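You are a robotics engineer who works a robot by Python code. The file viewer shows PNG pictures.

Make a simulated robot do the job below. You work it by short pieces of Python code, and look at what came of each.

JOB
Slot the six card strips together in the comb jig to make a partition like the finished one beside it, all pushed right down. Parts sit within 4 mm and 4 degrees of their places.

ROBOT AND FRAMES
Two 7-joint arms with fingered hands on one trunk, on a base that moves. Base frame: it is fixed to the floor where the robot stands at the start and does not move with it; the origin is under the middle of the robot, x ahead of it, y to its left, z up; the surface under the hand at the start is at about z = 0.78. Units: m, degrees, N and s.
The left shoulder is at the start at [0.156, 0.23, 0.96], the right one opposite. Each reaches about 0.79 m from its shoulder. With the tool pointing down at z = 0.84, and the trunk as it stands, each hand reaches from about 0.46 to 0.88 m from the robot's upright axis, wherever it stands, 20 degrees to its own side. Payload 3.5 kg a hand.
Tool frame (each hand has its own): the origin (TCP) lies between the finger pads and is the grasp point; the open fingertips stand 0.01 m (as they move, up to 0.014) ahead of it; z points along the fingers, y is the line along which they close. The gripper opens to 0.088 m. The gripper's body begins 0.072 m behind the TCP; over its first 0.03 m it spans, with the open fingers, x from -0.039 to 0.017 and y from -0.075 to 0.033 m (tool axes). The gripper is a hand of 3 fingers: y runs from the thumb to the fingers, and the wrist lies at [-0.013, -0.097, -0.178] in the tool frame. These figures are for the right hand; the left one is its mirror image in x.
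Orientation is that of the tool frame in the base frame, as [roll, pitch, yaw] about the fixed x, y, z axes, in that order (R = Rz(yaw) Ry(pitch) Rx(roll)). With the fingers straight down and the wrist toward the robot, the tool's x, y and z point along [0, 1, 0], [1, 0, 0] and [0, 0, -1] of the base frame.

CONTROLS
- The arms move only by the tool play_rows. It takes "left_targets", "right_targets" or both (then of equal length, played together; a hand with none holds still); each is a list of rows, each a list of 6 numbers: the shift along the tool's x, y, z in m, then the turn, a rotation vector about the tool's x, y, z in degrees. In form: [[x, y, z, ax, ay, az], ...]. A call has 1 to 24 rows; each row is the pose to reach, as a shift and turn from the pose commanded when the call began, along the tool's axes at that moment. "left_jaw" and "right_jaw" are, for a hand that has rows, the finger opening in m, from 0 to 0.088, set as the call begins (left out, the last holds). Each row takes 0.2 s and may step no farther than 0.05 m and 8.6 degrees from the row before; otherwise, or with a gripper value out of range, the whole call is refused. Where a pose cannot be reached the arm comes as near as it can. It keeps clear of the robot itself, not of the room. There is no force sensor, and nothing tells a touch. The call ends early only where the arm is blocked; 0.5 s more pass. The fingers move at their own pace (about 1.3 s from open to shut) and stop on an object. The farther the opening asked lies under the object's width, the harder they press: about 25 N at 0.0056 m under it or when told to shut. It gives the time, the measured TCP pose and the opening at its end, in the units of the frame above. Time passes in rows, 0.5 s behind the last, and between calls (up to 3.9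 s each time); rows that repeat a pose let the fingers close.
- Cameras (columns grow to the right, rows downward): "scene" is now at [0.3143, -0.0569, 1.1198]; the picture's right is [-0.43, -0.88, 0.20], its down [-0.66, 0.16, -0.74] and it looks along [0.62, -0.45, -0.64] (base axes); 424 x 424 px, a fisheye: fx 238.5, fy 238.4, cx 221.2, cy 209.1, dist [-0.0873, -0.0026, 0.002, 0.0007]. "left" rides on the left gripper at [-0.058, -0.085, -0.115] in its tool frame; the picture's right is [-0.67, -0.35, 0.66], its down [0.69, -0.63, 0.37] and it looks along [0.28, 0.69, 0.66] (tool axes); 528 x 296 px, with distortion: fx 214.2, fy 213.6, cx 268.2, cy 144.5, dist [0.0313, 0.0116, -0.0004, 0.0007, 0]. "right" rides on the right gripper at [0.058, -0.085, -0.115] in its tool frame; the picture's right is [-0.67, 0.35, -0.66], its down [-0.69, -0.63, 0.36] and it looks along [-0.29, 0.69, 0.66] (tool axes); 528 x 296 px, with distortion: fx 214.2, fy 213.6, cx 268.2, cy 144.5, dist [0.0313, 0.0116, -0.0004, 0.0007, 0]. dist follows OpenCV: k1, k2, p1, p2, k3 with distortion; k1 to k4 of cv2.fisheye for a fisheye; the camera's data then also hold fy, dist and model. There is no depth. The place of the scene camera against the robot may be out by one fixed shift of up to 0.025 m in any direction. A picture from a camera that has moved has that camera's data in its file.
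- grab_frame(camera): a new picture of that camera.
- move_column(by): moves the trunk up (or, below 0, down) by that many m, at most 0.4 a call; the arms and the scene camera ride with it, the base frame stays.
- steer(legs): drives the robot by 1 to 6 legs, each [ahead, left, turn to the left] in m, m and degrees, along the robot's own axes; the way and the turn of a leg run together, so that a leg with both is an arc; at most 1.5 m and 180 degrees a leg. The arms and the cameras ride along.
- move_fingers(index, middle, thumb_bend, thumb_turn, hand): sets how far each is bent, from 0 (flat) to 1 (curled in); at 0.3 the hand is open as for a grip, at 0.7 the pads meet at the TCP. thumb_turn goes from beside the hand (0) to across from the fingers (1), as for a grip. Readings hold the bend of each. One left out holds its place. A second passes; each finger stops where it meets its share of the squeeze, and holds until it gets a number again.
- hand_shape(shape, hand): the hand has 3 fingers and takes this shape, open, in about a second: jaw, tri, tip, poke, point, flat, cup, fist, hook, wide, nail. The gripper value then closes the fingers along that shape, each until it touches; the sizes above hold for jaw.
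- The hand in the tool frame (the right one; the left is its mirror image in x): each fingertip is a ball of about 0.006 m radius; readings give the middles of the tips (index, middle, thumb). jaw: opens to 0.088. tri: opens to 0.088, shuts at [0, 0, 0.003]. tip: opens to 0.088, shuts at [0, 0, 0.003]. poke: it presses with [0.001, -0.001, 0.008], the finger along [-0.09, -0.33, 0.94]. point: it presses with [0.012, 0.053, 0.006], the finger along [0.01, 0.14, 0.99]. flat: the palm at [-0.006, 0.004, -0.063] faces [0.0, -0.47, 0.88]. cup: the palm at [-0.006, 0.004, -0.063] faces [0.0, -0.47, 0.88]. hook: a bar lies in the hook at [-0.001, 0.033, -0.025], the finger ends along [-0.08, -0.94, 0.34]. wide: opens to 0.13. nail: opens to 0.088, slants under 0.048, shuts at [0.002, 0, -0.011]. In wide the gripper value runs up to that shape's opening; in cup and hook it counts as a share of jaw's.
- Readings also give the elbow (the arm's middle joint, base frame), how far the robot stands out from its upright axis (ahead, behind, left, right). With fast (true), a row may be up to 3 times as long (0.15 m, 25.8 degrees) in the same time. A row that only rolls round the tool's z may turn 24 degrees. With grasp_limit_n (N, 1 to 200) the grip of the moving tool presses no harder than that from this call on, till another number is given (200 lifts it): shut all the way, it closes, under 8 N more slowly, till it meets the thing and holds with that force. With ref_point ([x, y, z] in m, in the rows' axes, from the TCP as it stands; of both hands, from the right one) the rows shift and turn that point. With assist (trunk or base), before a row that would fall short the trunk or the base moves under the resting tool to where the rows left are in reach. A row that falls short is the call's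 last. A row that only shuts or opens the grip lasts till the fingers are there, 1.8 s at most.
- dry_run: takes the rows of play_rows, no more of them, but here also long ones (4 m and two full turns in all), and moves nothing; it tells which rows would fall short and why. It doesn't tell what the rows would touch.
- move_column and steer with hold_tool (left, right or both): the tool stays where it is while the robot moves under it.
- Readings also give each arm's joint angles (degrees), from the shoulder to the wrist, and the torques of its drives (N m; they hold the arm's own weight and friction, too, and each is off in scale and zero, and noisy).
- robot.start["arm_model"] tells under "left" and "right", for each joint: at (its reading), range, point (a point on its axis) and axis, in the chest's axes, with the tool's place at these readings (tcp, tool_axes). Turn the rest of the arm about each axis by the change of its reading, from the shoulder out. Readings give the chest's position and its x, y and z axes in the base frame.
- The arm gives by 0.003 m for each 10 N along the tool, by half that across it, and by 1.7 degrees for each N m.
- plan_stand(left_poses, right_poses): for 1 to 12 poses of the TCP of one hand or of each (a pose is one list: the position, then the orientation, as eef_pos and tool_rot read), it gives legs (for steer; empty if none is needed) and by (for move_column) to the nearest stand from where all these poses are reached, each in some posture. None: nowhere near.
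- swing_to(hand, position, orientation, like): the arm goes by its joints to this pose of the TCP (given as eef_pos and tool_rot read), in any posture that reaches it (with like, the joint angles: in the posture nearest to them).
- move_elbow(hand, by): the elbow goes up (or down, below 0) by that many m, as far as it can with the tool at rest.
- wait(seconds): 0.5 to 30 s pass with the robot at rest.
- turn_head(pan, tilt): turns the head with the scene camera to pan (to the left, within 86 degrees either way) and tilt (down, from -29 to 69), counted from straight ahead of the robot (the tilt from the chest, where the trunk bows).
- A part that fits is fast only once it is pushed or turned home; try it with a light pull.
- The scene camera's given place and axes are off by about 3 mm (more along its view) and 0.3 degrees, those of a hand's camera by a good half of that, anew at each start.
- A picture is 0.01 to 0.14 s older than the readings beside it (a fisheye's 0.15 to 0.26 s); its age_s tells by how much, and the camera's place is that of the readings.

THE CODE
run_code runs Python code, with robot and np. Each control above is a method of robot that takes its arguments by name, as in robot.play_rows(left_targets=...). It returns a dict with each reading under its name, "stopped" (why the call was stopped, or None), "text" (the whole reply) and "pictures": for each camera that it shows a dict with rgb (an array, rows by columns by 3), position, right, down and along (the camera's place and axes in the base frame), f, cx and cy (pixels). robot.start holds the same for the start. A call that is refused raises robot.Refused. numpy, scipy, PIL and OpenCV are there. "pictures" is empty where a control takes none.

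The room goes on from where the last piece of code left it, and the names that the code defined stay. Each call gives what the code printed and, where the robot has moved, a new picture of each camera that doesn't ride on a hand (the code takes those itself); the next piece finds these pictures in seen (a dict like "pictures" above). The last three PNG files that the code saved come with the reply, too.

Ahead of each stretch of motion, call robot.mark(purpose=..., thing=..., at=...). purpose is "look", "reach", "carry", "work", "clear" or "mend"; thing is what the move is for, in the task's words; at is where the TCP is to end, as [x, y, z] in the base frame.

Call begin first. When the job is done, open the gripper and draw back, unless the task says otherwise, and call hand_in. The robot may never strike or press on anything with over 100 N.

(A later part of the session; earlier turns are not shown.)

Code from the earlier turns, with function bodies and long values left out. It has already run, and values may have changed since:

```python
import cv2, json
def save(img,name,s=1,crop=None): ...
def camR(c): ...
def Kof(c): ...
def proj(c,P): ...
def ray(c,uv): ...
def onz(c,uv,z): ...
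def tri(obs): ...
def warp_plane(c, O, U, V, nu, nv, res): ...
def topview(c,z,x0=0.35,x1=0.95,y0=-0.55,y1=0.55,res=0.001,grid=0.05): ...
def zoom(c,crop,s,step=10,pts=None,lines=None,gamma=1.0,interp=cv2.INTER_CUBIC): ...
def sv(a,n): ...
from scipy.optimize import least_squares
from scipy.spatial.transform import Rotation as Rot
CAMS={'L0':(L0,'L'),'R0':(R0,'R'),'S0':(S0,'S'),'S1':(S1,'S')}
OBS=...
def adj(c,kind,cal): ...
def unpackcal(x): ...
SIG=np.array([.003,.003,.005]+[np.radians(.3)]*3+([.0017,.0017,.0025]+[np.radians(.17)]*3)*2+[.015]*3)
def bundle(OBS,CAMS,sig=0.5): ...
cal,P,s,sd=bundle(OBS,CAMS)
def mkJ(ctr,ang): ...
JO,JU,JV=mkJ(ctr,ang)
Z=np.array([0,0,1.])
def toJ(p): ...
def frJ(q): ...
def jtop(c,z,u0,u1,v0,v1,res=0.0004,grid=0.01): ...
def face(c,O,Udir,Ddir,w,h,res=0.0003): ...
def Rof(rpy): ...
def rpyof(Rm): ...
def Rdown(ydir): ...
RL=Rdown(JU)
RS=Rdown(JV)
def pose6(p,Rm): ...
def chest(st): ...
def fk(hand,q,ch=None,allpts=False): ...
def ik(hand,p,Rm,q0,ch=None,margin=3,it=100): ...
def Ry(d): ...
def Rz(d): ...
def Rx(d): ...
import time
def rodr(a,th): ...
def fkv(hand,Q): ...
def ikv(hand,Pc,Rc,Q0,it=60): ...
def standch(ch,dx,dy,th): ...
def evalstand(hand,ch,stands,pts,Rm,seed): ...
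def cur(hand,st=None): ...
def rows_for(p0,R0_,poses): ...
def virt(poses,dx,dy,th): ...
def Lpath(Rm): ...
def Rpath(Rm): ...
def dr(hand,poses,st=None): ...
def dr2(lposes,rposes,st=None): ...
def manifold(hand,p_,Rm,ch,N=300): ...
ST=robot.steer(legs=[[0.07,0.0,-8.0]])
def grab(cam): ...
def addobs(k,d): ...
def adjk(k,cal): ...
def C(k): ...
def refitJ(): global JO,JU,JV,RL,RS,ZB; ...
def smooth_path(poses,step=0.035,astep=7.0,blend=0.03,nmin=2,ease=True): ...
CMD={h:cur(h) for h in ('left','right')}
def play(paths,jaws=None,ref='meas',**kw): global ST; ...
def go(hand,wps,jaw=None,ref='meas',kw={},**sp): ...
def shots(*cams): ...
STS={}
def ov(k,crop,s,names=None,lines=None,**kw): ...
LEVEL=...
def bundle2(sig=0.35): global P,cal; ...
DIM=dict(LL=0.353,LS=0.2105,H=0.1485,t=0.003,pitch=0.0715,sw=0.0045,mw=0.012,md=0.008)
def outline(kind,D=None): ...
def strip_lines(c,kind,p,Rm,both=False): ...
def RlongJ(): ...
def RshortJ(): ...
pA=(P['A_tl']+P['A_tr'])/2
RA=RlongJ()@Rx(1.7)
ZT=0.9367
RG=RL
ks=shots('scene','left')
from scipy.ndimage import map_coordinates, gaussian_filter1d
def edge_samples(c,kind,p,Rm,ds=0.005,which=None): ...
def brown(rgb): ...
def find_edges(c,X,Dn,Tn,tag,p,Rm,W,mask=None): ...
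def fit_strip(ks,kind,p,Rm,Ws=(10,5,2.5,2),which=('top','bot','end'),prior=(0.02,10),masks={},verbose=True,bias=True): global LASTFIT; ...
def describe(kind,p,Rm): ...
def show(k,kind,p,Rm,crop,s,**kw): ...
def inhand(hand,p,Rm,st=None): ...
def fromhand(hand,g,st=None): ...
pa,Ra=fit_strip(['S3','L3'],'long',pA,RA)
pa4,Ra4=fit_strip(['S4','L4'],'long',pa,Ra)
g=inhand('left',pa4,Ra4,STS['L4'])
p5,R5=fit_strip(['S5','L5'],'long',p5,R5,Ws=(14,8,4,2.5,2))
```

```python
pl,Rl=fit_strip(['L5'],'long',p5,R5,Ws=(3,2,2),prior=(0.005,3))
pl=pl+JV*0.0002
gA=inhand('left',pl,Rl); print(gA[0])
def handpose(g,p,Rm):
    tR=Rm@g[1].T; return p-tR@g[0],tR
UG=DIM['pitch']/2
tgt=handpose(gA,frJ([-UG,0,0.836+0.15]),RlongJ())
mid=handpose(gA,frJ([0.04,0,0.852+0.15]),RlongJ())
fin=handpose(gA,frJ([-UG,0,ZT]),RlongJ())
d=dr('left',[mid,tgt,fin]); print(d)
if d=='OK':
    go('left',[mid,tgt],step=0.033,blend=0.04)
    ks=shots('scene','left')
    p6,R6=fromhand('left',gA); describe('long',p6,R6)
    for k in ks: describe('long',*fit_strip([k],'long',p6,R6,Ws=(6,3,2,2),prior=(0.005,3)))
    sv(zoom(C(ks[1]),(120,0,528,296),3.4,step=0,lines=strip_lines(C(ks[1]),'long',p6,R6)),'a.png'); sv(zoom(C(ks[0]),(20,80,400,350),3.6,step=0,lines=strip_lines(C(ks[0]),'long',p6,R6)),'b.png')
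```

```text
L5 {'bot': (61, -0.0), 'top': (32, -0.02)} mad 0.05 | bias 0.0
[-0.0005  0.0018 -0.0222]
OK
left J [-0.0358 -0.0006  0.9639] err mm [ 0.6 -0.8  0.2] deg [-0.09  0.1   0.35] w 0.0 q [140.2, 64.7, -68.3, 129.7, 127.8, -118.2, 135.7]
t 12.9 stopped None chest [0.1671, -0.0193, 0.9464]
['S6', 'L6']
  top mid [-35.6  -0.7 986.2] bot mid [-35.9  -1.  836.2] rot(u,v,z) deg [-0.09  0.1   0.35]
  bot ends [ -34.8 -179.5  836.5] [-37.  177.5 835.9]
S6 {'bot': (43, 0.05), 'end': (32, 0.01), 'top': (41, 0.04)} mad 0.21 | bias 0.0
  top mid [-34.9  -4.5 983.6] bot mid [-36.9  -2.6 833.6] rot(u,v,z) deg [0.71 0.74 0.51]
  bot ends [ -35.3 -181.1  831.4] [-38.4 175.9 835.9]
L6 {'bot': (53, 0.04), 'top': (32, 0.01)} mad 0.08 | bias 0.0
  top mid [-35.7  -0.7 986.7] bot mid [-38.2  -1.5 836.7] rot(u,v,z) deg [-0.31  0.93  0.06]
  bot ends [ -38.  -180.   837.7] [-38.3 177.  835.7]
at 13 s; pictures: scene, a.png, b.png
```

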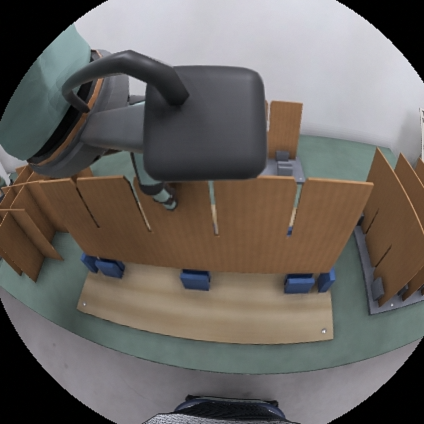

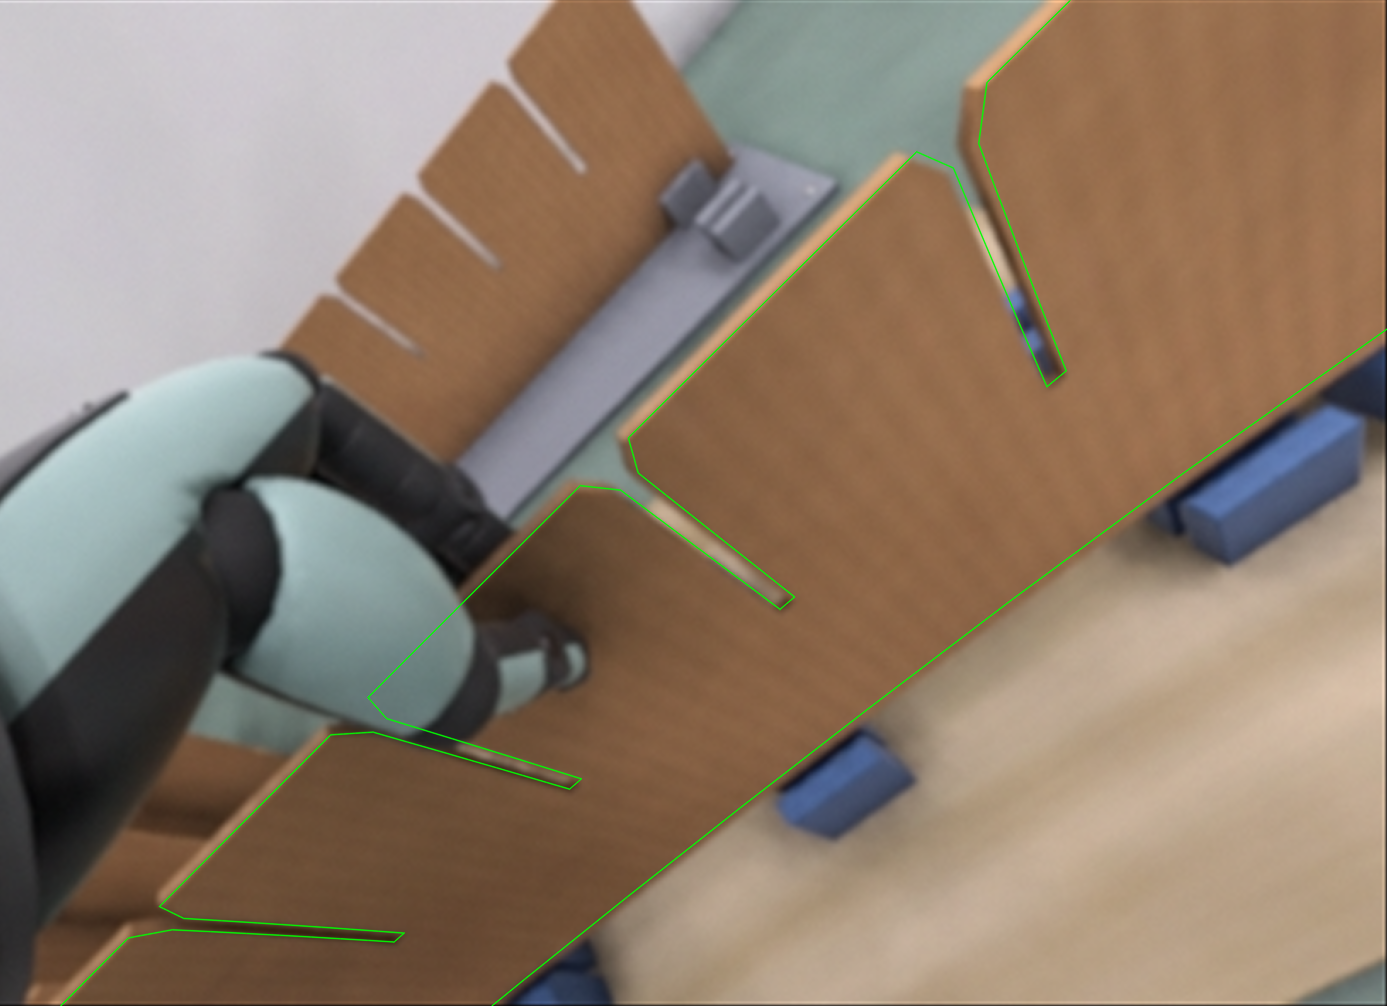

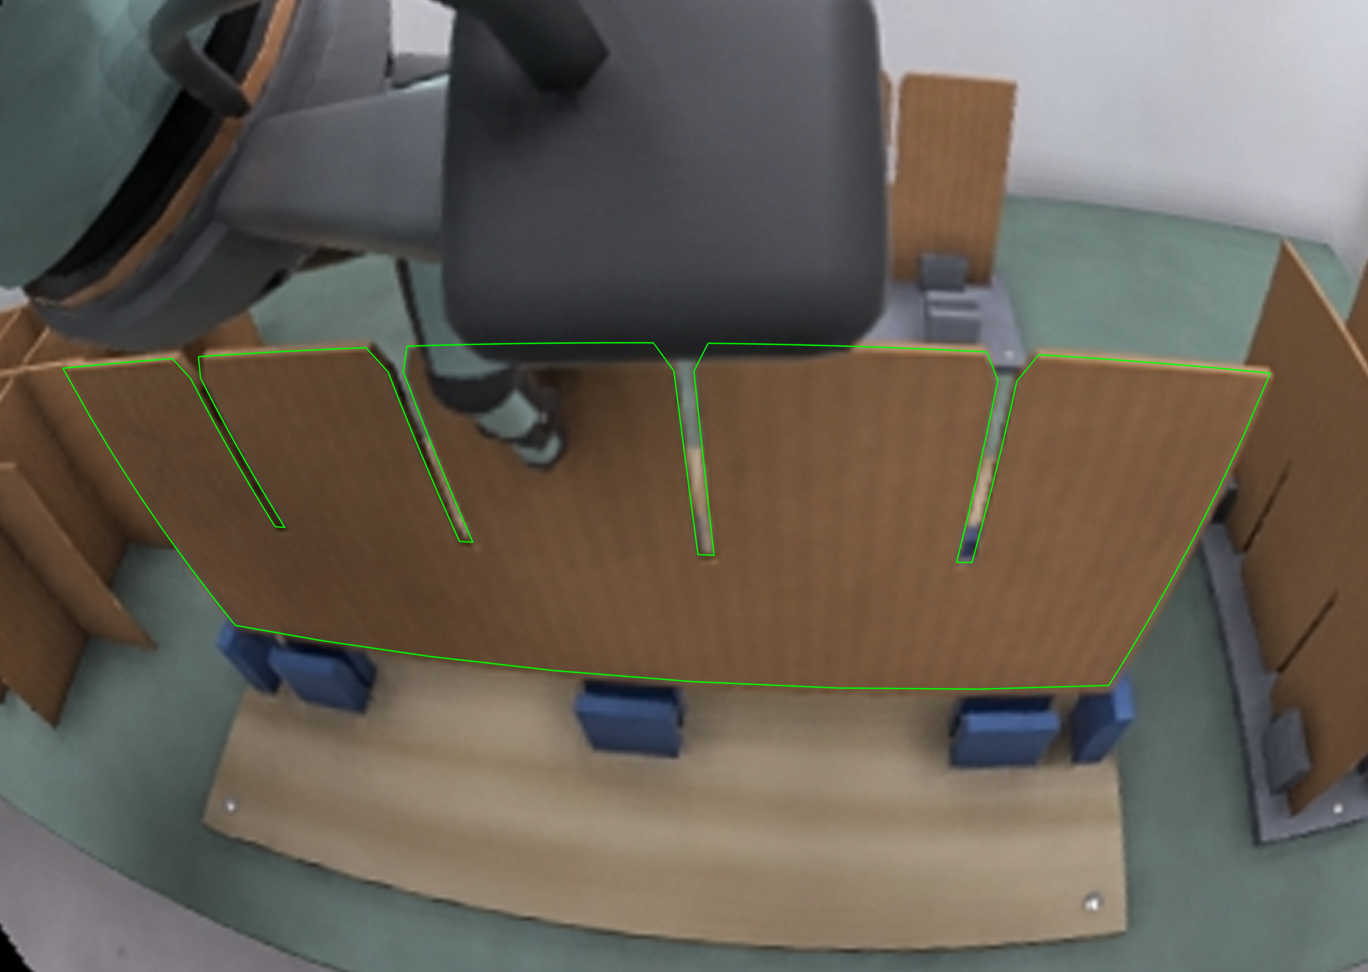

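```python
sv(np.vstack([jtop(C(k),ZB+0.035,-0.075,0.075,-0.22,0.22,0.00033) for k in ('L2','L6','S6')]),'a.png')
pj,Rj=fit_strip(['S6','L6'],'long',p6,R6,Ws=(6,3,2,2)); describe('long',pj,Rj)
sv(np.vstack([show('S6','long',pj,Rj,(20,160,400,310),3.6),ov('S6',(20,260,400,350),3.6,step=0)]),'b.png')
```

```text
S6 {'bot': (42, 0.01), 'end': (30, -0.1), 'top': (39, 0.33)} mad 0.21 | L6 {'bot': (52, 0.04), 'top': (33, -0.26)} mad 0.15 | bias -0.0
  top mid [-34.2  -2.3 984.9] bot mid [-37.5  -2.3 834.9] rot(u,v,z) deg [-0.03  1.26  0.18]
  bot ends [ -36.9 -180.8  835. ] [-38.1 176.2 834.8]
at 13 s; pictures: a.png, b.png
```

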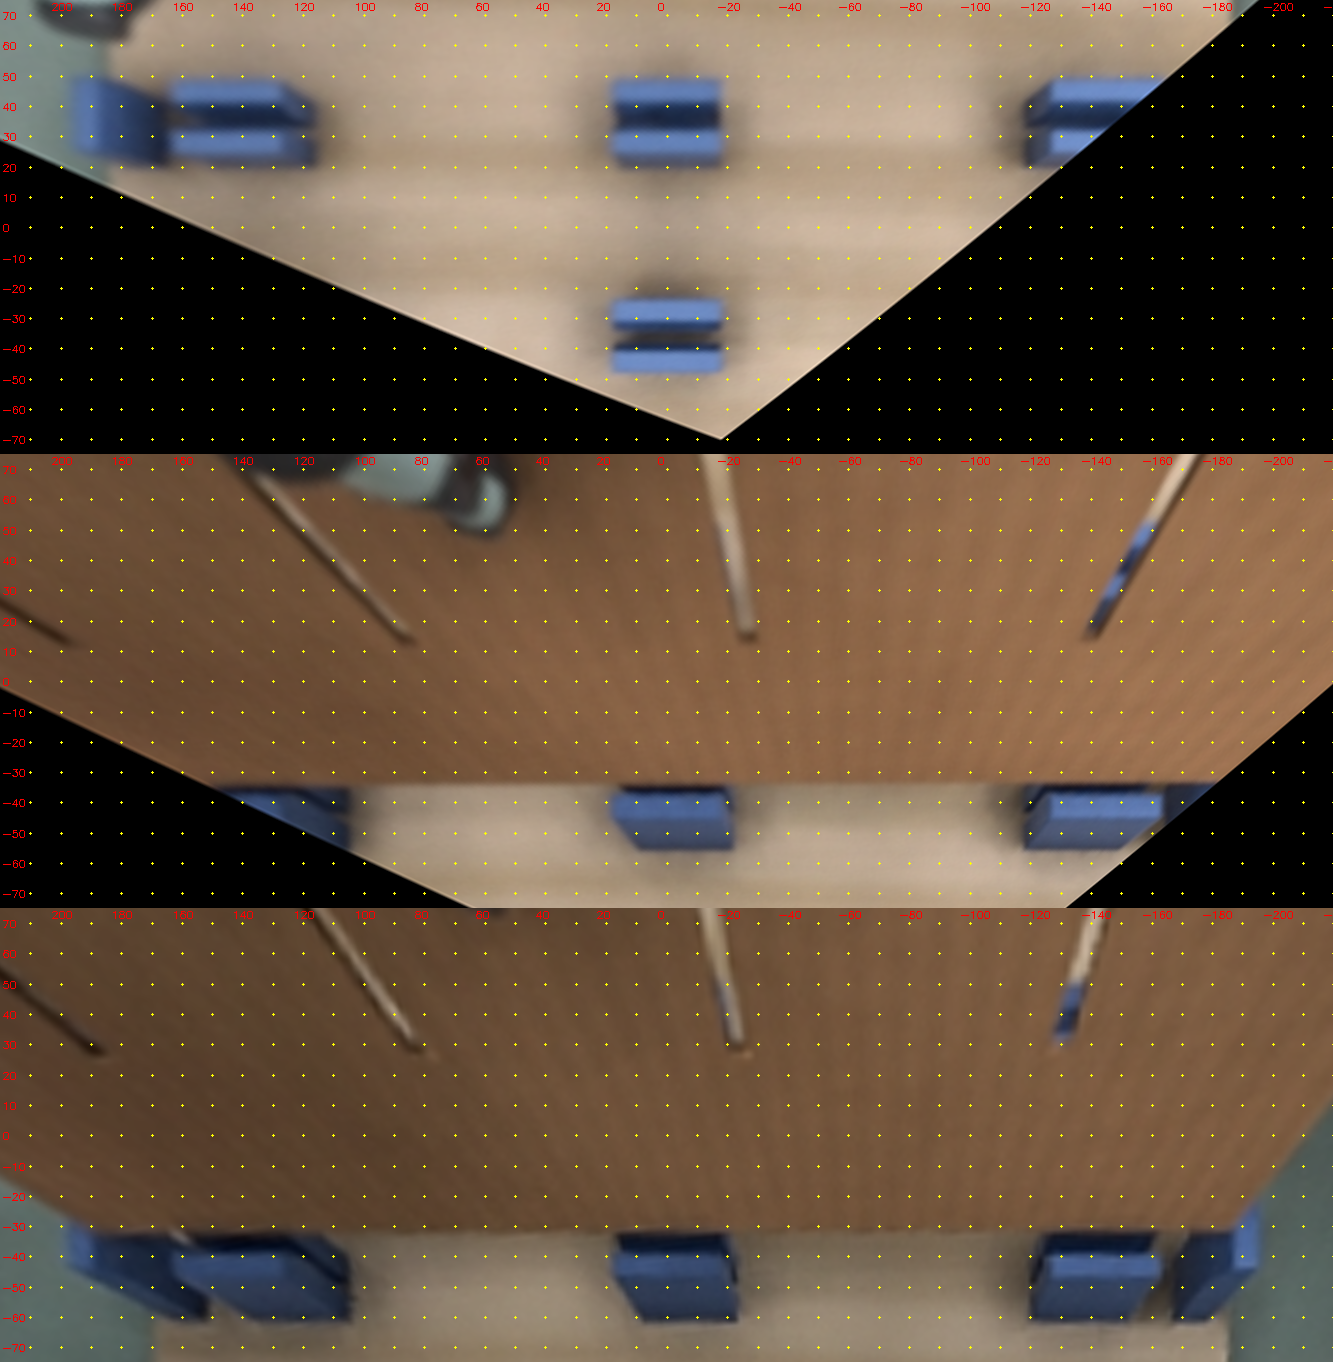

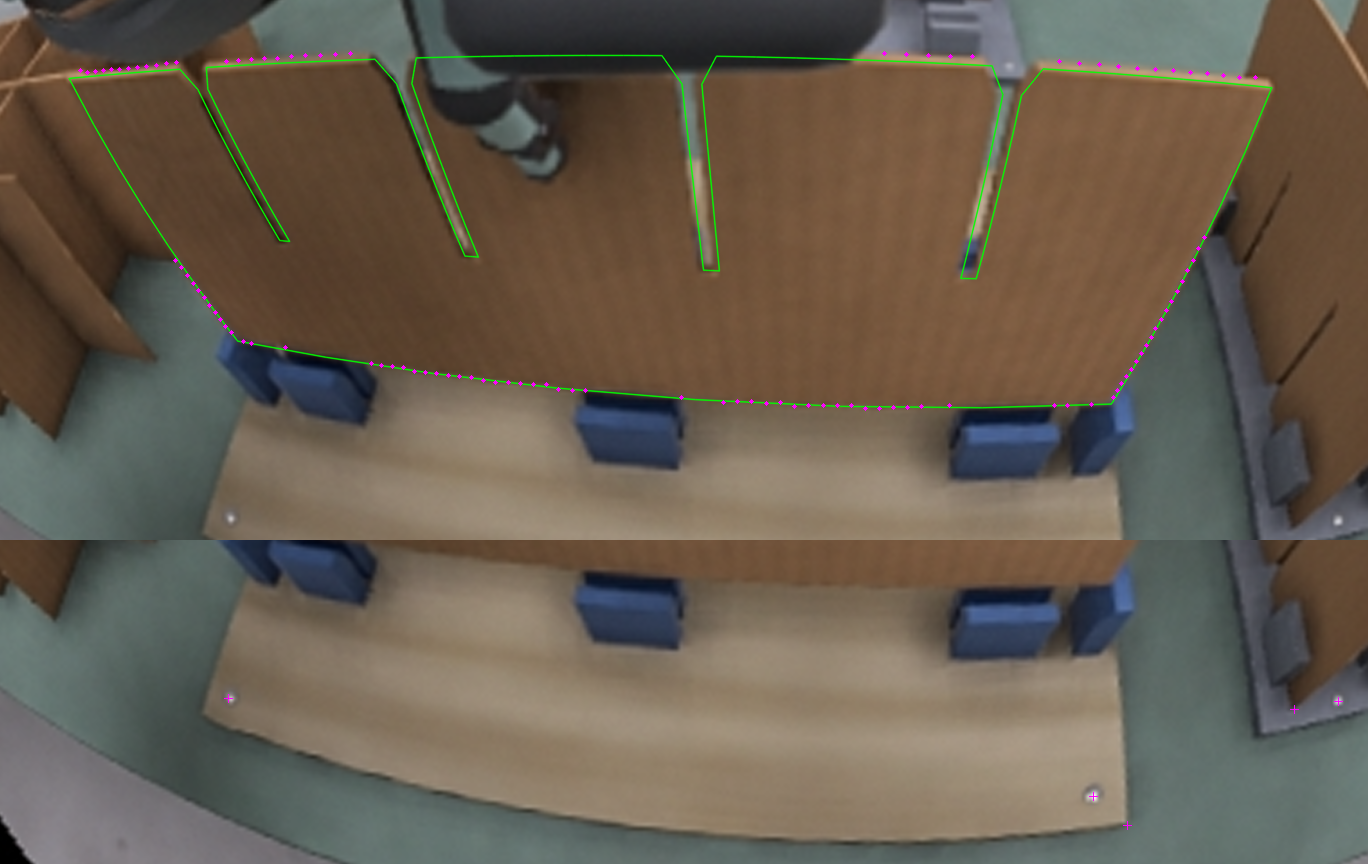

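```python
BL=dict(h=0.036,ob=0.0112,ot=0.0125,m=0.0045,l=0.018)
def block_samples(BL,D):
    """edges in the jig frame (z from the board): X,T,tag"""
    X=[];T=[];tag=[]
    for gu in (-.5,.5):
        for gv in (-2,0,2):
            cu,cv=gu*D['pitch'],gv*D['pitch']
            for f in (-0.6,-0.2,0.2,0.6):
                v=cv+f*BL['l']
                for du,z,tg in ((-BL['ob'],0,'nb'),(-BL['ot'],BL['h'],'nto'),(-BL['m'],BL['h'],'nti'),(BL['m'],BL['h'],'fti'),(BL['ot'],BL['h'],'fto')):
                    X.append([cu+du,v,z]); T.append([0,1,0]); tag.append(tg)
            for sv_ in (-1,1):
                for su in (-1,1):
                    X.append([cu+su*(BL['m']+BL['ot'])/2,cv+sv_*BL['l'],BL['h']]); T.append([1,0,0]); tag.append('te')
    return np.array(X),np.array(T,float),np.array(tag)
def blueish(rgb): return (rgb[...,2]-rgb[...,0])/(rgb.sum(-1)+1e-6)>0.06
def find_block_edges(c,Xw,Tw,tag,W=2.0):
    Q=(Xw-c['position'])@camR(c).T; q=proj(c,Xw); tq=proj(c,Xw+1e-4*Tw)-q; tq/=np.linalg.norm(tq,axis=1)[:,None]
    nn=np.c_[-tq[:,1],tq[:,0]]; nu=proj(c,Xw+1e-4*JU)-q; sg=np.sign((nn*nu).sum(1)); nn*=np.where(tag=='te',1,sg)[:,None]
    h,w=c['rgb'].shape[:2]; ok=(Q[:,2]>0.02)&(q[:,0]>4)&(q[:,0]<w-5)&(q[:,1]>4)&(q[:,1]<h-5)
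    if c.get('model')=='fisheye': ok&=np.hypot(q[:,0]-c['cx'],q[:,1]-c['cy'])<225
    ss=np.arange(-W-2,W+2.01,0.25); img=c['rgb'].astype(float); out=[]
    for i in np.where(ok)[0]:
        xy=q[i]+ss[:,None]*nn[i]; prof=np.stack([map_coordinates(img[...,k],[xy[:,1],xy[:,0]],order=1) for k in range(3)],1)
        gv=gaussian_filter1d(prof,2.0,axis=0,order=1)*4; bl=blueish(prof); br=brown(prof); tg=tag[i]
        if tg=='nb': g=-gv[:,0]
        elif tg=='nti': g=-gv[:,2]
        elif tg in('fti','nto'): g=gv[:,2]
        elif tg=='fto': g=gv[:,0]
        else: g=np.abs(gv[:,0])
        best=None
        for j in range(8,len(ss)-8):
            if g[j]>=g[j-1] and g[j]>g[j+1] and g[j]>8:
                a,b=bl[j-7],bl[j+7]
                good={'nb':b and not a,'fto':a and not b,'te':a!=b}.get(tg,a and b) and not br[j-7] and not br[j+7]
                if good and (best is None or g[j]>best[0]): best=(g[j],ss[j]+0.25*0.5*(g[j-1]-g[j+1])/(g[j-1]-2*g[j]+g[j+1]))
        if best: out.append((i,q[i]+best[1]*nn[i],nn[i]))
    return out
def jigw(X,jp):
    Rm=Rz(np.degrees(jp[3])); return X@Rm.T+jp[:3]
JP=np.r_[JO[:2],ZB,np.arctan2(JU[1],JU[0])]
STRIPS={'A3':dict(kind='long',p=pa,R=Ra,ks=['S3','L3']),'A4':dict(kind='long',p=pa4,R=Ra4,ks=['S4','L4']),'A5':dict(kind='long',p=p5,R=R5,ks=['S5','L5']),'A6':dict(kind='long',p=pj,R=Rj,ks=['S6','L6'])}
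BLK=['L0','R0','S0','S1','L2','R2','S2','S3','S5','L6','S6']
addobs('S6',dict(JNL=(84.0,304.0),JNR=(323.6,331.2),SR1=(391.7,304.6)))
addobs('L6',dict(LRr=(358.2,55.8)))
from scipy.sparse import lil_matrix
def bigfit(W=2.0,psig=(0.0005,0.1)):
    global cal,P,JP,JO,JU,JV,ZB,RL,RS
    names=[n for n in OBS if len(OBS[n])>=2]
    ks=[k for k in CAMS if any(k in OBS[n] for n in names) or k in BLK or any(k in s_['ks'] for s_ in STRIPS.values())]
    bk=list(BL); dk=['LL','LS','H','pitch']; sn=list(STRIPS)
    Xb,Tb,tb=block_samples(BL,DIM); BD={}
    for k in BLK:
        f=find_block_edges(C(k),jigw(Xb,JP),Tb@Rz(np.degrees(JP[3])).T,tb,W)
        if f: BD[k]=(np.array([a[0] for a in f]),np.array([a[1] for a in f]),np.array([a[2] for a in f]))
    SDt=[]
    for j,n in enumerate(sn):
        s_=STRIPS[n]
        for k in s_['ks']:
            c=C(k); X,Dn,Tn,tag=edge_samples(c,s_['kind'],s_['p'],s_['R'],ds=0.01,which=s_.get('which',('top','bot','end'))); f=find_edges(c,X,Dn,Tn,tag,s_['p'],s_['R'],W+1,s_.get('masks',{}).get(k))
            if f: SDt.append((j,k,X[[a[0] for a in f]],np.array([a[1] for a in f]),np.array([a[2] for a in f])))
    nc=24+6*len(ks); i1=nc+4; i2=i1+len(bk); i3=i2+len(dk); i4=i3+6*len(sn); i5=i4+2
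    SG=np.r_[SIG,[.0015,.0015,np.radians(.15)],np.tile([psig[0]]*3+[np.radians(psig[1])]*3,len(ks))]
    def un(x):
        c=unpackcal(x); c['odo']=x[21:24]; c['pic']={k:x[24+6*i:30+6*i] for i,k in enumerate(ks)}; return c
    IDX={k:[i for i,n in enumerate(names) if k in OBS[n]] for k in ks}
    UV={k:np.array([OBS[names[i]][k] for i in IDX[k]]) for k in ks}
    LV=[[names.index(n) for n in g if n in names] for g in LEVEL]
    D0=dict(DIM); scr=[names.index(n) for n in LEVEL[0]]
    def res(x,parts=False):
        c=un(x); Pp=x[i5:].reshape(-1,3); out={'prior':x[:nc]/SG}; cc={k:adjk(k,c) for k in ks}
        jp=x[nc:i1]; bl=dict(zip(bk,x[i1:i2])); D=dict(D0); D.update(zip(dk,x[i2:i3]))
        for k in ks:
            if IDX[k]: out['pt'+k]=((proj(cc[k],Pp[IDX[k]])-UV[k])/0.35).ravel()
        for i,g in enumerate(LV): out['lv%d'%i]=(Pp[g,2]-Pp[g,2].mean())/0.0004
        out['ctr']=(Pp[scr].mean(0)-jp[:3])/[0.0005,0.0005,0.001]
        out['dim']=np.array([(D['LS']-0.213)/0.003,(D['LL']-D['LS']-2*D['pitch'])/0.0003])
        Xw=jigw(block_samples(bl,D)[0],jp)
        for k,(ii,q,n_) in BD.items(): out['bl'+k]=((proj(cc[k],Xw[ii])-q)*n_).sum(1)/0.6
        for j,k,X,q,n_ in SDt:
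            s_=STRIPS[sn[j]]; e=x[i3+6*j:i3+6*j+6]; key='LL' if s_['kind']=='long' else 'LS'
            Xs=X*[D[key]/D0[key],1,D['H']/D0['H']]
            out['st'+sn[j]+k]=(((proj(cc[k],s_['p']+e[:3]+Xs@(Rot.from_rotvec(e[3:]).as_matrix()@s_['R']).T)-q)*n_).sum(1)+x[i4+(k[0]!='S')])/0.6
        out['sp']=x[i3:i4]/np.tile([0.01]*3+[0.05]*3,len(sn)); out['bias']=x[i4:i5]/0.2
        return out if parts else np.concatenate(list(out.values()))
    P0=np.array([P[n] if n in P else tri([(C(k),uv) for k,uv in OBS[n].items()])[0] for n in names])
    x0=np.r_[cal['S'],cal['L'],cal['R'],cal['shift'],cal['odo'],np.concatenate([cal['pic'].get(k,np.zeros(6)) for k in ks]),JP,[BL[k] for k in bk],[DIM[k] for k in dk],np.zeros(6*len(sn)+2),P0.ravel()]
    xs=np.full(len(x0),1e-3); xs[i4:i5]=1
    s=least_squares(res,x0,loss='soft_l1',f_scale=1.5,x_scale=xs,max_nfev=12)
    x=s.x; pr=res(x,True); cal=un(x); P=dict(zip(names,x[i5:].reshape(-1,3))); JP=x[nc:i1]; BL.update(zip(bk,map(float,x[i1:i2]))); DIM.update(zip(dk,map(float,x[i2:i3])))
    for j,n in enumerate(sn):
        e=x[i3+6*j:i3+6*j+6]; STRIPS[n]['p']=STRIPS[n]['p']+e[:3]; STRIPS[n]['R']=Rot.from_rotvec(e[3:]).as_matrix()@STRIPS[n]['R']
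    JO,JU,JV=mkJ(JP,JP[3]); ZB=JP[2]; RL=Rdown(JU); RS=Rdown(JV)
    print({k:v for k,v in cal.items() if k!='pic'},'bias',x[i4:i5]); print('jig',JP[:3],np.degrees(JP[3]),{k:round(v,4) for k,v in {**BL,**DIM}.items()})
    print({k:(len(v),round(float(np.median(np.abs(v))),2)) for k,v in pr.items()})
    print({k:np.round(np.r_[v[:3]*1000,np.degrees(v[3:])],2).tolist() for k,v in cal['pic'].items()})
t0=time.time(); bigfit(2.5); bigfit(1.5); print(time.time()-t0)
for n,s_ in STRIPS.items(): print(n); describe(s_['kind'],s_['p'],s_['R'])
```

```text
{'S': array([ 0.0024, -0.0006,  0.0058, -0.0044,  0.0076,  0.0034]), 'L': array([-0.0008, -0.0003, -0.0014, -0.0023,  0.002 , -0.0013]), 'R': array([-0.0006,  0.0002,  0.0006, -0.0026, -0.0003, -0.003 ]), 'shift': array([-0.0038, -0.0136, -0.0001]), 'odo': array([-0.0021, -0.0004,  0.0004])} bias [-0.03    0.1315]
jig [ 0.577  -0.0045  0.7879] -6.901957954013761 {'h': 0.0355, 'ob': 0.0125, 'ot': 0.0123, 'm': 0.0046, 'l': 0.0189, 'LL': 0.3565, 'LS': 0.2125, 'H': 0.1507, 't': 0.003, 'pitch': 0.072, 'sw': 0.0045, 'mw': 0.012, 'md': 0.008}
{'prior': (114, 0.35), 'ptL0': (32, 0.3), 'ptR0': (40, 0.39), 'ptS0': (58, 0.25), 'ptS1': (50, 0.54), 'ptS2': (28, 0.43), 'ptL2': (18, 0.36), 'ptR2': (30, 0.37), 'ptL3': (12, 0.51), 'ptS6': (6, 0.41), 'ptL6': (2, 0.5), 'lv0': (4, 0.08), 'lv1': (10, 0.33), 'lv2': (4, 0.37), 'ctr': (3, 0.14), 'dim': (2, 0.09), 'blL0': (92, 0.26), 'blR0': (46, 0.18), 'blS0': (137, 0.22), 'blS1': (139, 0.31), 'blL2': (67, 0.26), 'blR2': (22, 0.1), 'blS2': (135, 0.31), 'blS3': (134, 0.27), 'blS5': (135, 0.28), 'blL6': (8, 1.2), 'blS6': (40, 0.19), 'stA3S3': (82, 0.23), 'stA3L3': (68, 0.17), 'stA4S4': (80, 0.25), 'stA4L4': (45, 0.24), 'stA5S5': (92, 0.23), 'stA5L5': (48, 0.11), 'stA6S6': (58, 0.43), 'stA6L6': (44, 0.23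), 'sp': (24, 0.08), 'bias': (2, 0.4)}
{'L0': [0.36, -0.28, 0.48, 0.01, -0.1, 0.07], 'R0': [0.06, 0.21, 0.68, -0.05, 0.02, 0.04], 'S0': [0.01, -0.06, 0.23, 0.01, -0.01, 0.0], 'S1': [-0.85, 0.08, -0.14, 0.02, -0.08, -0.07], 'S2': [2.05, -0.49, -1.42, 0.01, 0.07, 0.0], 'L2': [0.16, 0.13, -0.9, -0.01, 0.01, 0.03], 'R2': [-0.1, -0.18, -0.83, 0.0, 0.03, -0.04], 'S3': [-0.08, 0.04, -0.02, -0.04, 0.02, -0.0], 'L3': [-0.25, 0.05, 0.27, -0.06, 0.18, -0.02], 'S4': [0.26, -0.03, -0.17, -0.03, -0.05, -0.01], 'L4': [-0.25, 0.03, 0.17, 0.03, 0.08, 0.01], 'S5': [-0.24, 0.06, 0.42, 0.01, 0.04, 0.02], 'L5': [0.95, -0.05, 0.09, -0.04, -0.19, 0.01], 'S6': [-0.1, 0.24, 0.48, 0.0, 0.04, 0.02], 'L6': [-0.75, 0.16, -0.32, 0.07, 0.05, -0.05]}
{'S': array([ 0.0026, -0.0006,  0.0056, -0.0041,  0.0065,  0.0035]), 'L': array([-0.001 , -0.0003, -0.0017, -0.0026,  0.0023, -0.0015]), 'R': array([-0.0006,  0.0003,  0.0006, -0.0025, -0.0001, -0.003 ]), 'shift': array([-0.0038, -0.0139, -0.0003]), 'odo': array([-0.002 , -0.0003,  0.0003])} bias [-0.0546  0.2854]
jig [ 0.577  -0.0045  0.7881] -6.898448694774676 {'h': 0.0353, 'ob': 0.0126, 'ot': 0.0123, 'm': 0.0046, 'l': 0.0189, 'LL': 0.3564, 'LS': 0.2125, 'H': 0.1508, 't': 0.003, 'pitch': 0.072, 'sw': 0.0045, 'mw': 0.012, 'md': 0.008}
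{'prior': (114, 0.34), 'ptL0': (32, 0.31), 'ptR0': (40, 0.38), 'ptS0': (58, 0.24), 'ptS1': (50, 0.49), 'ptS2': (28, 0.41), 'ptL2': (18, 0.35), 'ptR2': (30, 0.39), 'ptL3': (12, 0.52), 'ptS6': (6, 0.31), 'ptL6': (2, 0.54), 'lv0': (4, 0.1), 'lv1': (10, 0.29), 'lv2': (4, 0.35), 'ctr': (3, 0.22), 'dim': (2, 0.09), 'blL0': (94, 0.26), 'blR0': (47, 0.19), 'blS0': (137, 0.23), 'blS1': (139, 0.32), 'blL2': (68, 0.31), 'blR2': (22, 0.1), 'blS2': (136, 0.3), 'blS3': (135, 0.24), 'blS5': (136, 0.26), 'blL6': (24, 0.37), 'blS6': (40, 0.25), 'stA3S3': (80, 0.24), 'stA3L3': (64, 0.12), 'stA4S4': (81, 0.29), 'stA4L4': (43, 0.21), 'stA5S5': (93, 0.23), 'stA5L5': (48, 0.1), 'stA6S6': (58, 0.59), 'stA6L6': (44, 0.21), 'sp': (24, 0.02), 'bias': (2, 0.85)}
{'L0': [0.42, -0.33, 0.44, 0.02, -0.1, 0.07], 'R0': [0.06, 0.17, 0.7, -0.05, 0.02, 0.05], 'S0': [0.01, -0.06, 0.24, 0.0, -0.0, -0.01], 'S1': [-1.0, 0.16, -0.05, 0.01, -0.09, -0.06], 'S2': [2.11, -0.4, -1.15, 0.01, 0.1, 0.0], 'L2': [0.26, 0.13, -1.0, -0.0, 0.0, 0.02], 'R2': [-0.1, -0.14, -0.87, 0.0, 0.03, -0.04], 'S3': [0.03, 0.03, -0.12, -0.03, 0.02, -0.01], 'L3': [-0.21, 0.09, 0.27, -0.07, 0.18, -0.02], 'S4': [0.28, -0.03, -0.14, 0.01, -0.07, -0.02], 'L4': [-0.28, 0.03, 0.14, -0.0, 0.09, 0.02], 'S5': [-0.2, 0.04, 0.44, 0.01, 0.04, 0.03], 'L5': [0.83, -0.05, 0.09, -0.02, -0.17, 0.01], 'S6': [-0.25, 0.12, 0.38, -0.01, 0.02, 0.03], 'L6': [-1.26, 0.18, -0.21, 0.08, 0.06, -0.07]}
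26.809099435806274
A3
  top mid [224.3   0.8 937.7] bot mid [219.9   0.2 787. ] rot(u,v,z) deg [-0.25  1.66 -0.21]
  bot ends [ 219.3 -178.   787.8] [220.6 178.4 786.2]
A4
  top mid [222.7   0.9 939.2] bot mid [220.2   0.5 788.4] rot(u,v,z) deg [-0.16  0.94 -0.24]
  bot ends [ 219.4 -177.7  788.9] [220.9 178.7 787.9]
A5
  top mid [ 151.     1.5 1008.4] bot mid [141.1   4.5 858. ] rot(u,v,z) deg [1.18 3.74 2.11]
  bot ends [ 147.5 -173.6  854.1] [134.6 182.5 861.8]
A6
  top mid [-38.3  -0.9 987.1] bot mid [-40.   -0.9 836.3] rot(u,v,z) deg [-0.01  0.62  0.01]
  bot ends [ -39.9 -179.1  836.3] [-40.  177.3 836.3]
at 13 s; pictures: none, as the robot has not moved
```

```python
UG=DIM['pitch']/2; H=DIM['H']; ZT=ZB+H
gA=inhand('left',STRIPS['A6']['p'],STRIPS['A6']['R'])
w1=handpose(gA,frJ([-UG,0,0.832+H]),RlongJ()); w2=handpose(gA,frJ([-UG,0,0.810+H]),RlongJ())
play({'left':[w1,handpose(gA,frJ([-UG,0,0.827+H]),RlongJ()),handpose(gA,frJ([-UG,0,0.819+H]),RlongJ()),w2]})
ks=shots('scene','left')
p7,R7=fromhand('left',gA); describe('long',p7,R7)
describe('long',*fit_strip(ks,'long',p7,R7,Ws=(6,3,2,2),prior=(0.005,3)))
sv(zoom(C(ks[1]),(120,0,528,296),3.4,step=0,lines=strip_lines(C(ks[1]),'long',p7,R7)),'a.png'); sv(zoom(C(ks[0]),(20,130,400,350),3.6,step=0,lines=strip_lines(C(ks[0]),'long',p7,R7)),'b.png')
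```

```text
left J [-0.0337  0.0003  0.9383] err mm [-0.7 -0.1  0.7] deg [0.18 0.22 0.12] w 0.0 q [135.2, 63.9, -68.1, 133.1, 123.1, -118.3, 138.5]
t 14.1 stopped None chest [0.1663, -0.0183, 0.947]
['S7', 'L7']
  top mid [-36.6  -0.1 961.4] bot mid [-37.1   0.3 810.7] rot(u,v,z) deg [0.18 0.22 0.12]
  bot ends [ -36.8 -177.9  810.1] [-37.5 178.5 811.2]
S7 {'bot': (60, -0.24), 'end': (41, -0.07), 'top': (18, 1.86)} mad 0.45 | L7 {'bot': (40, 0.09), 'top': (29, -0.03)} mad 0.09 | bias 0.01
  top mid [-37.4   0.7 964.3] bot mid [-35.4   0.5 813.6] rot(u,v,z) deg [-0.1  -0.76 -0.01]
  bot ends [ -35.5 -177.8  813.9] [-35.4 178.7 813.3]
at 14 s; pictures: scene, a.png, b.png
```

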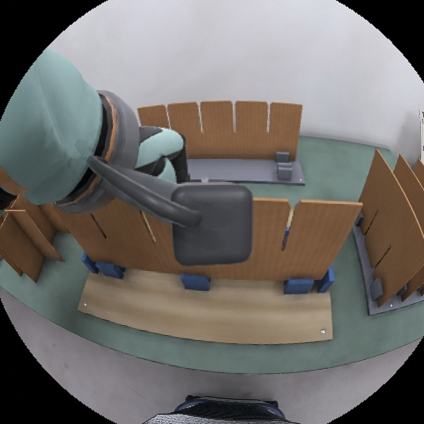

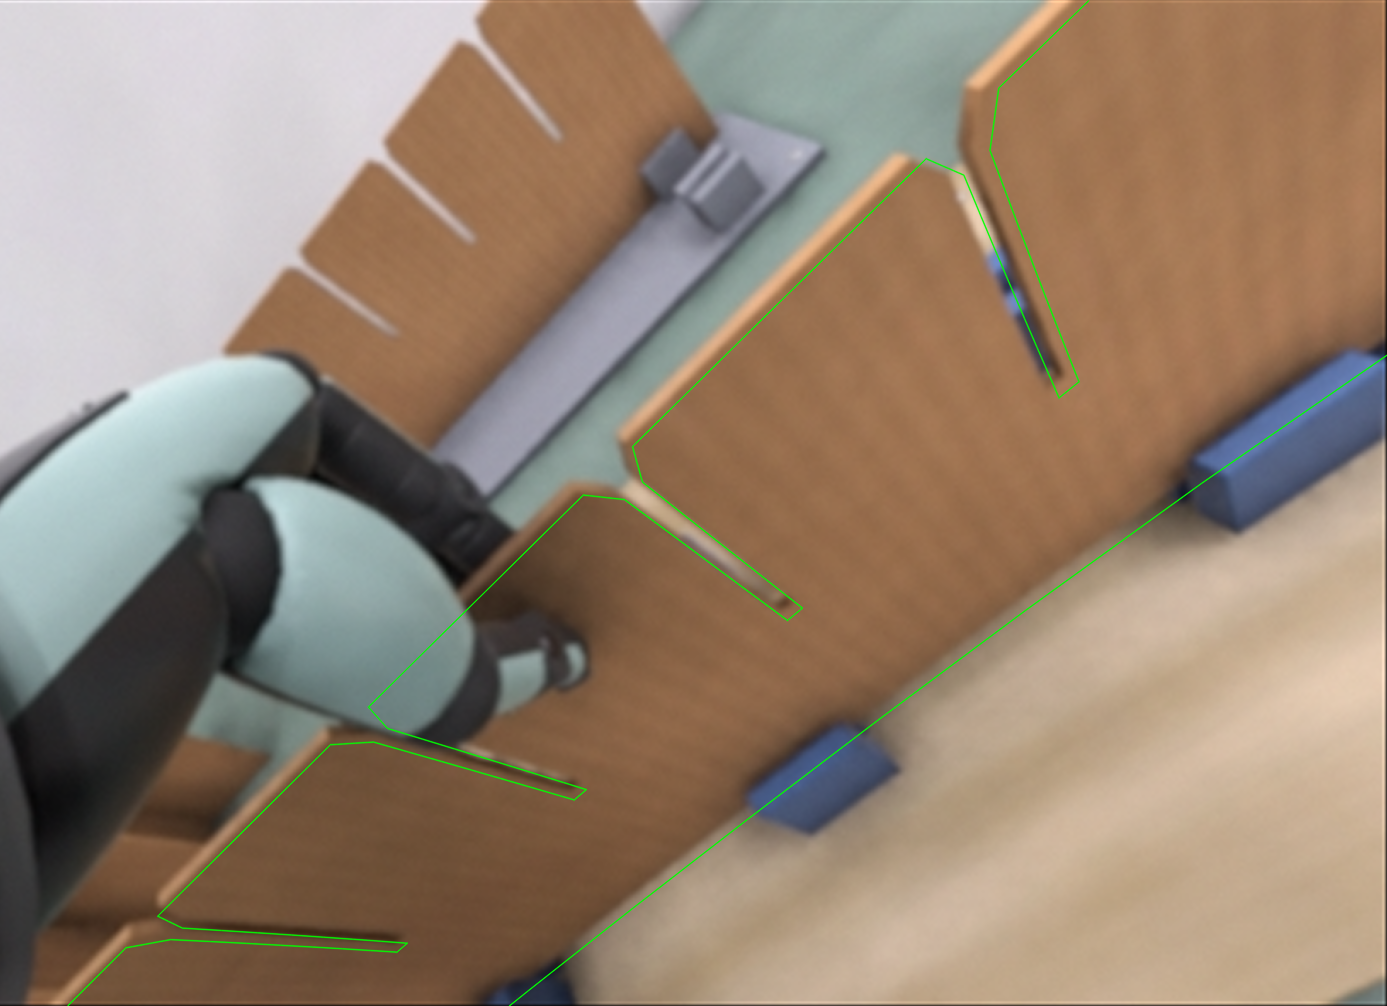

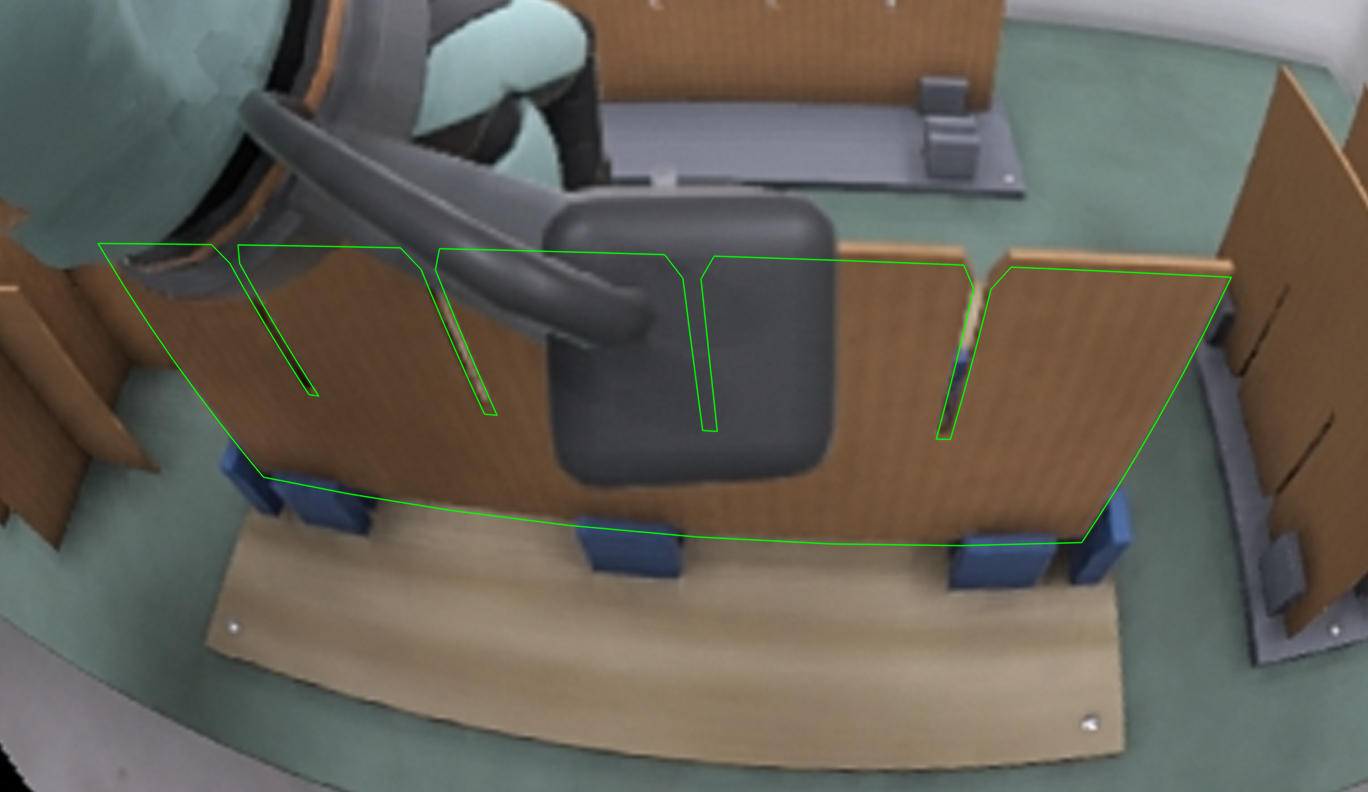

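```python
p_,R_=CMD['left']
go('left',[(p_+[0,0,-0.026]-JU*0.0005,R_)],ref='cmd',step=0.011)
ks=shots('scene','left')
p8,R8=frJ([-UG,0,ZT]),RlongJ()
describe('long',*fit_strip(ks,'long',p8,R8,Ws=(6,3,2,2),prior=(0.005,3)))
describe('long',*fit_strip(ks[1:],'long',p8,R8,Ws=(6,3,2,2),prior=(0.005,3)))
print(STS['L7']['left_joint torques'],ST['left_joint torques'])
sv(zoom(C(ks[1]),(120,0,528,296),3.4,step=0,lines=strip_lines(C(ks[1]),'long',p8,R8)),'a.png'); sv(zoom(C(ks[0]),(20,130,400,350),3.6,step=0,lines=strip_lines(C(ks[0]),'long',p8,R8)),'b.png')
```

```text
left J [-0.034   0.0002  0.9134] err mm [-0.5 -0.1  1.8] deg [ 0.17 -0.08  0.03] w 0.0 q [132.5, 63.2, -69.7, 135.7, 118.8, -117.2, 140.7]
t 15.1 stopped None chest [0.1665, -0.0186, 0.9475]
['S8', 'L8']
S8 {'bot': (29, -0.24), 'end': (30, 0.04), 'top': (24, 0.41)} mad 0.19 | L8 {'bot': (40, 0.07), 'top': (32, -0.08)} mad 0.1 | bias 0.74
  top mid [-37.4   0.5 937.9] bot mid [-35.7   0.6 787.1] rot(u,v,z) deg [ 0.02 -0.67 -0.2 ]
  bot ends [ -36.3 -177.6  787.1] [-35.1 178.8 787.2]
L8 {'bot': (40, 0.01), 'top': (32, -0.02)} mad 0.07 | bias -0.0
  top mid [-36.7   0.  937.9] bot mid [-36.4   0.5 787.2] rot(u,v,z) deg [ 0.18 -0.13 -0.1 ]
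  bot ends [ -36.7 -177.8  786.6] [-36.  178.7 787.7]
[9.16, 1.61, 4.51, -2.9, -0.29, -0.14, 0.15] [6.66, 1.51, 2.68, -1.94, 0.46, 0.27, 0.0]
at 15 s; pictures: scene, a.png, b.png
```

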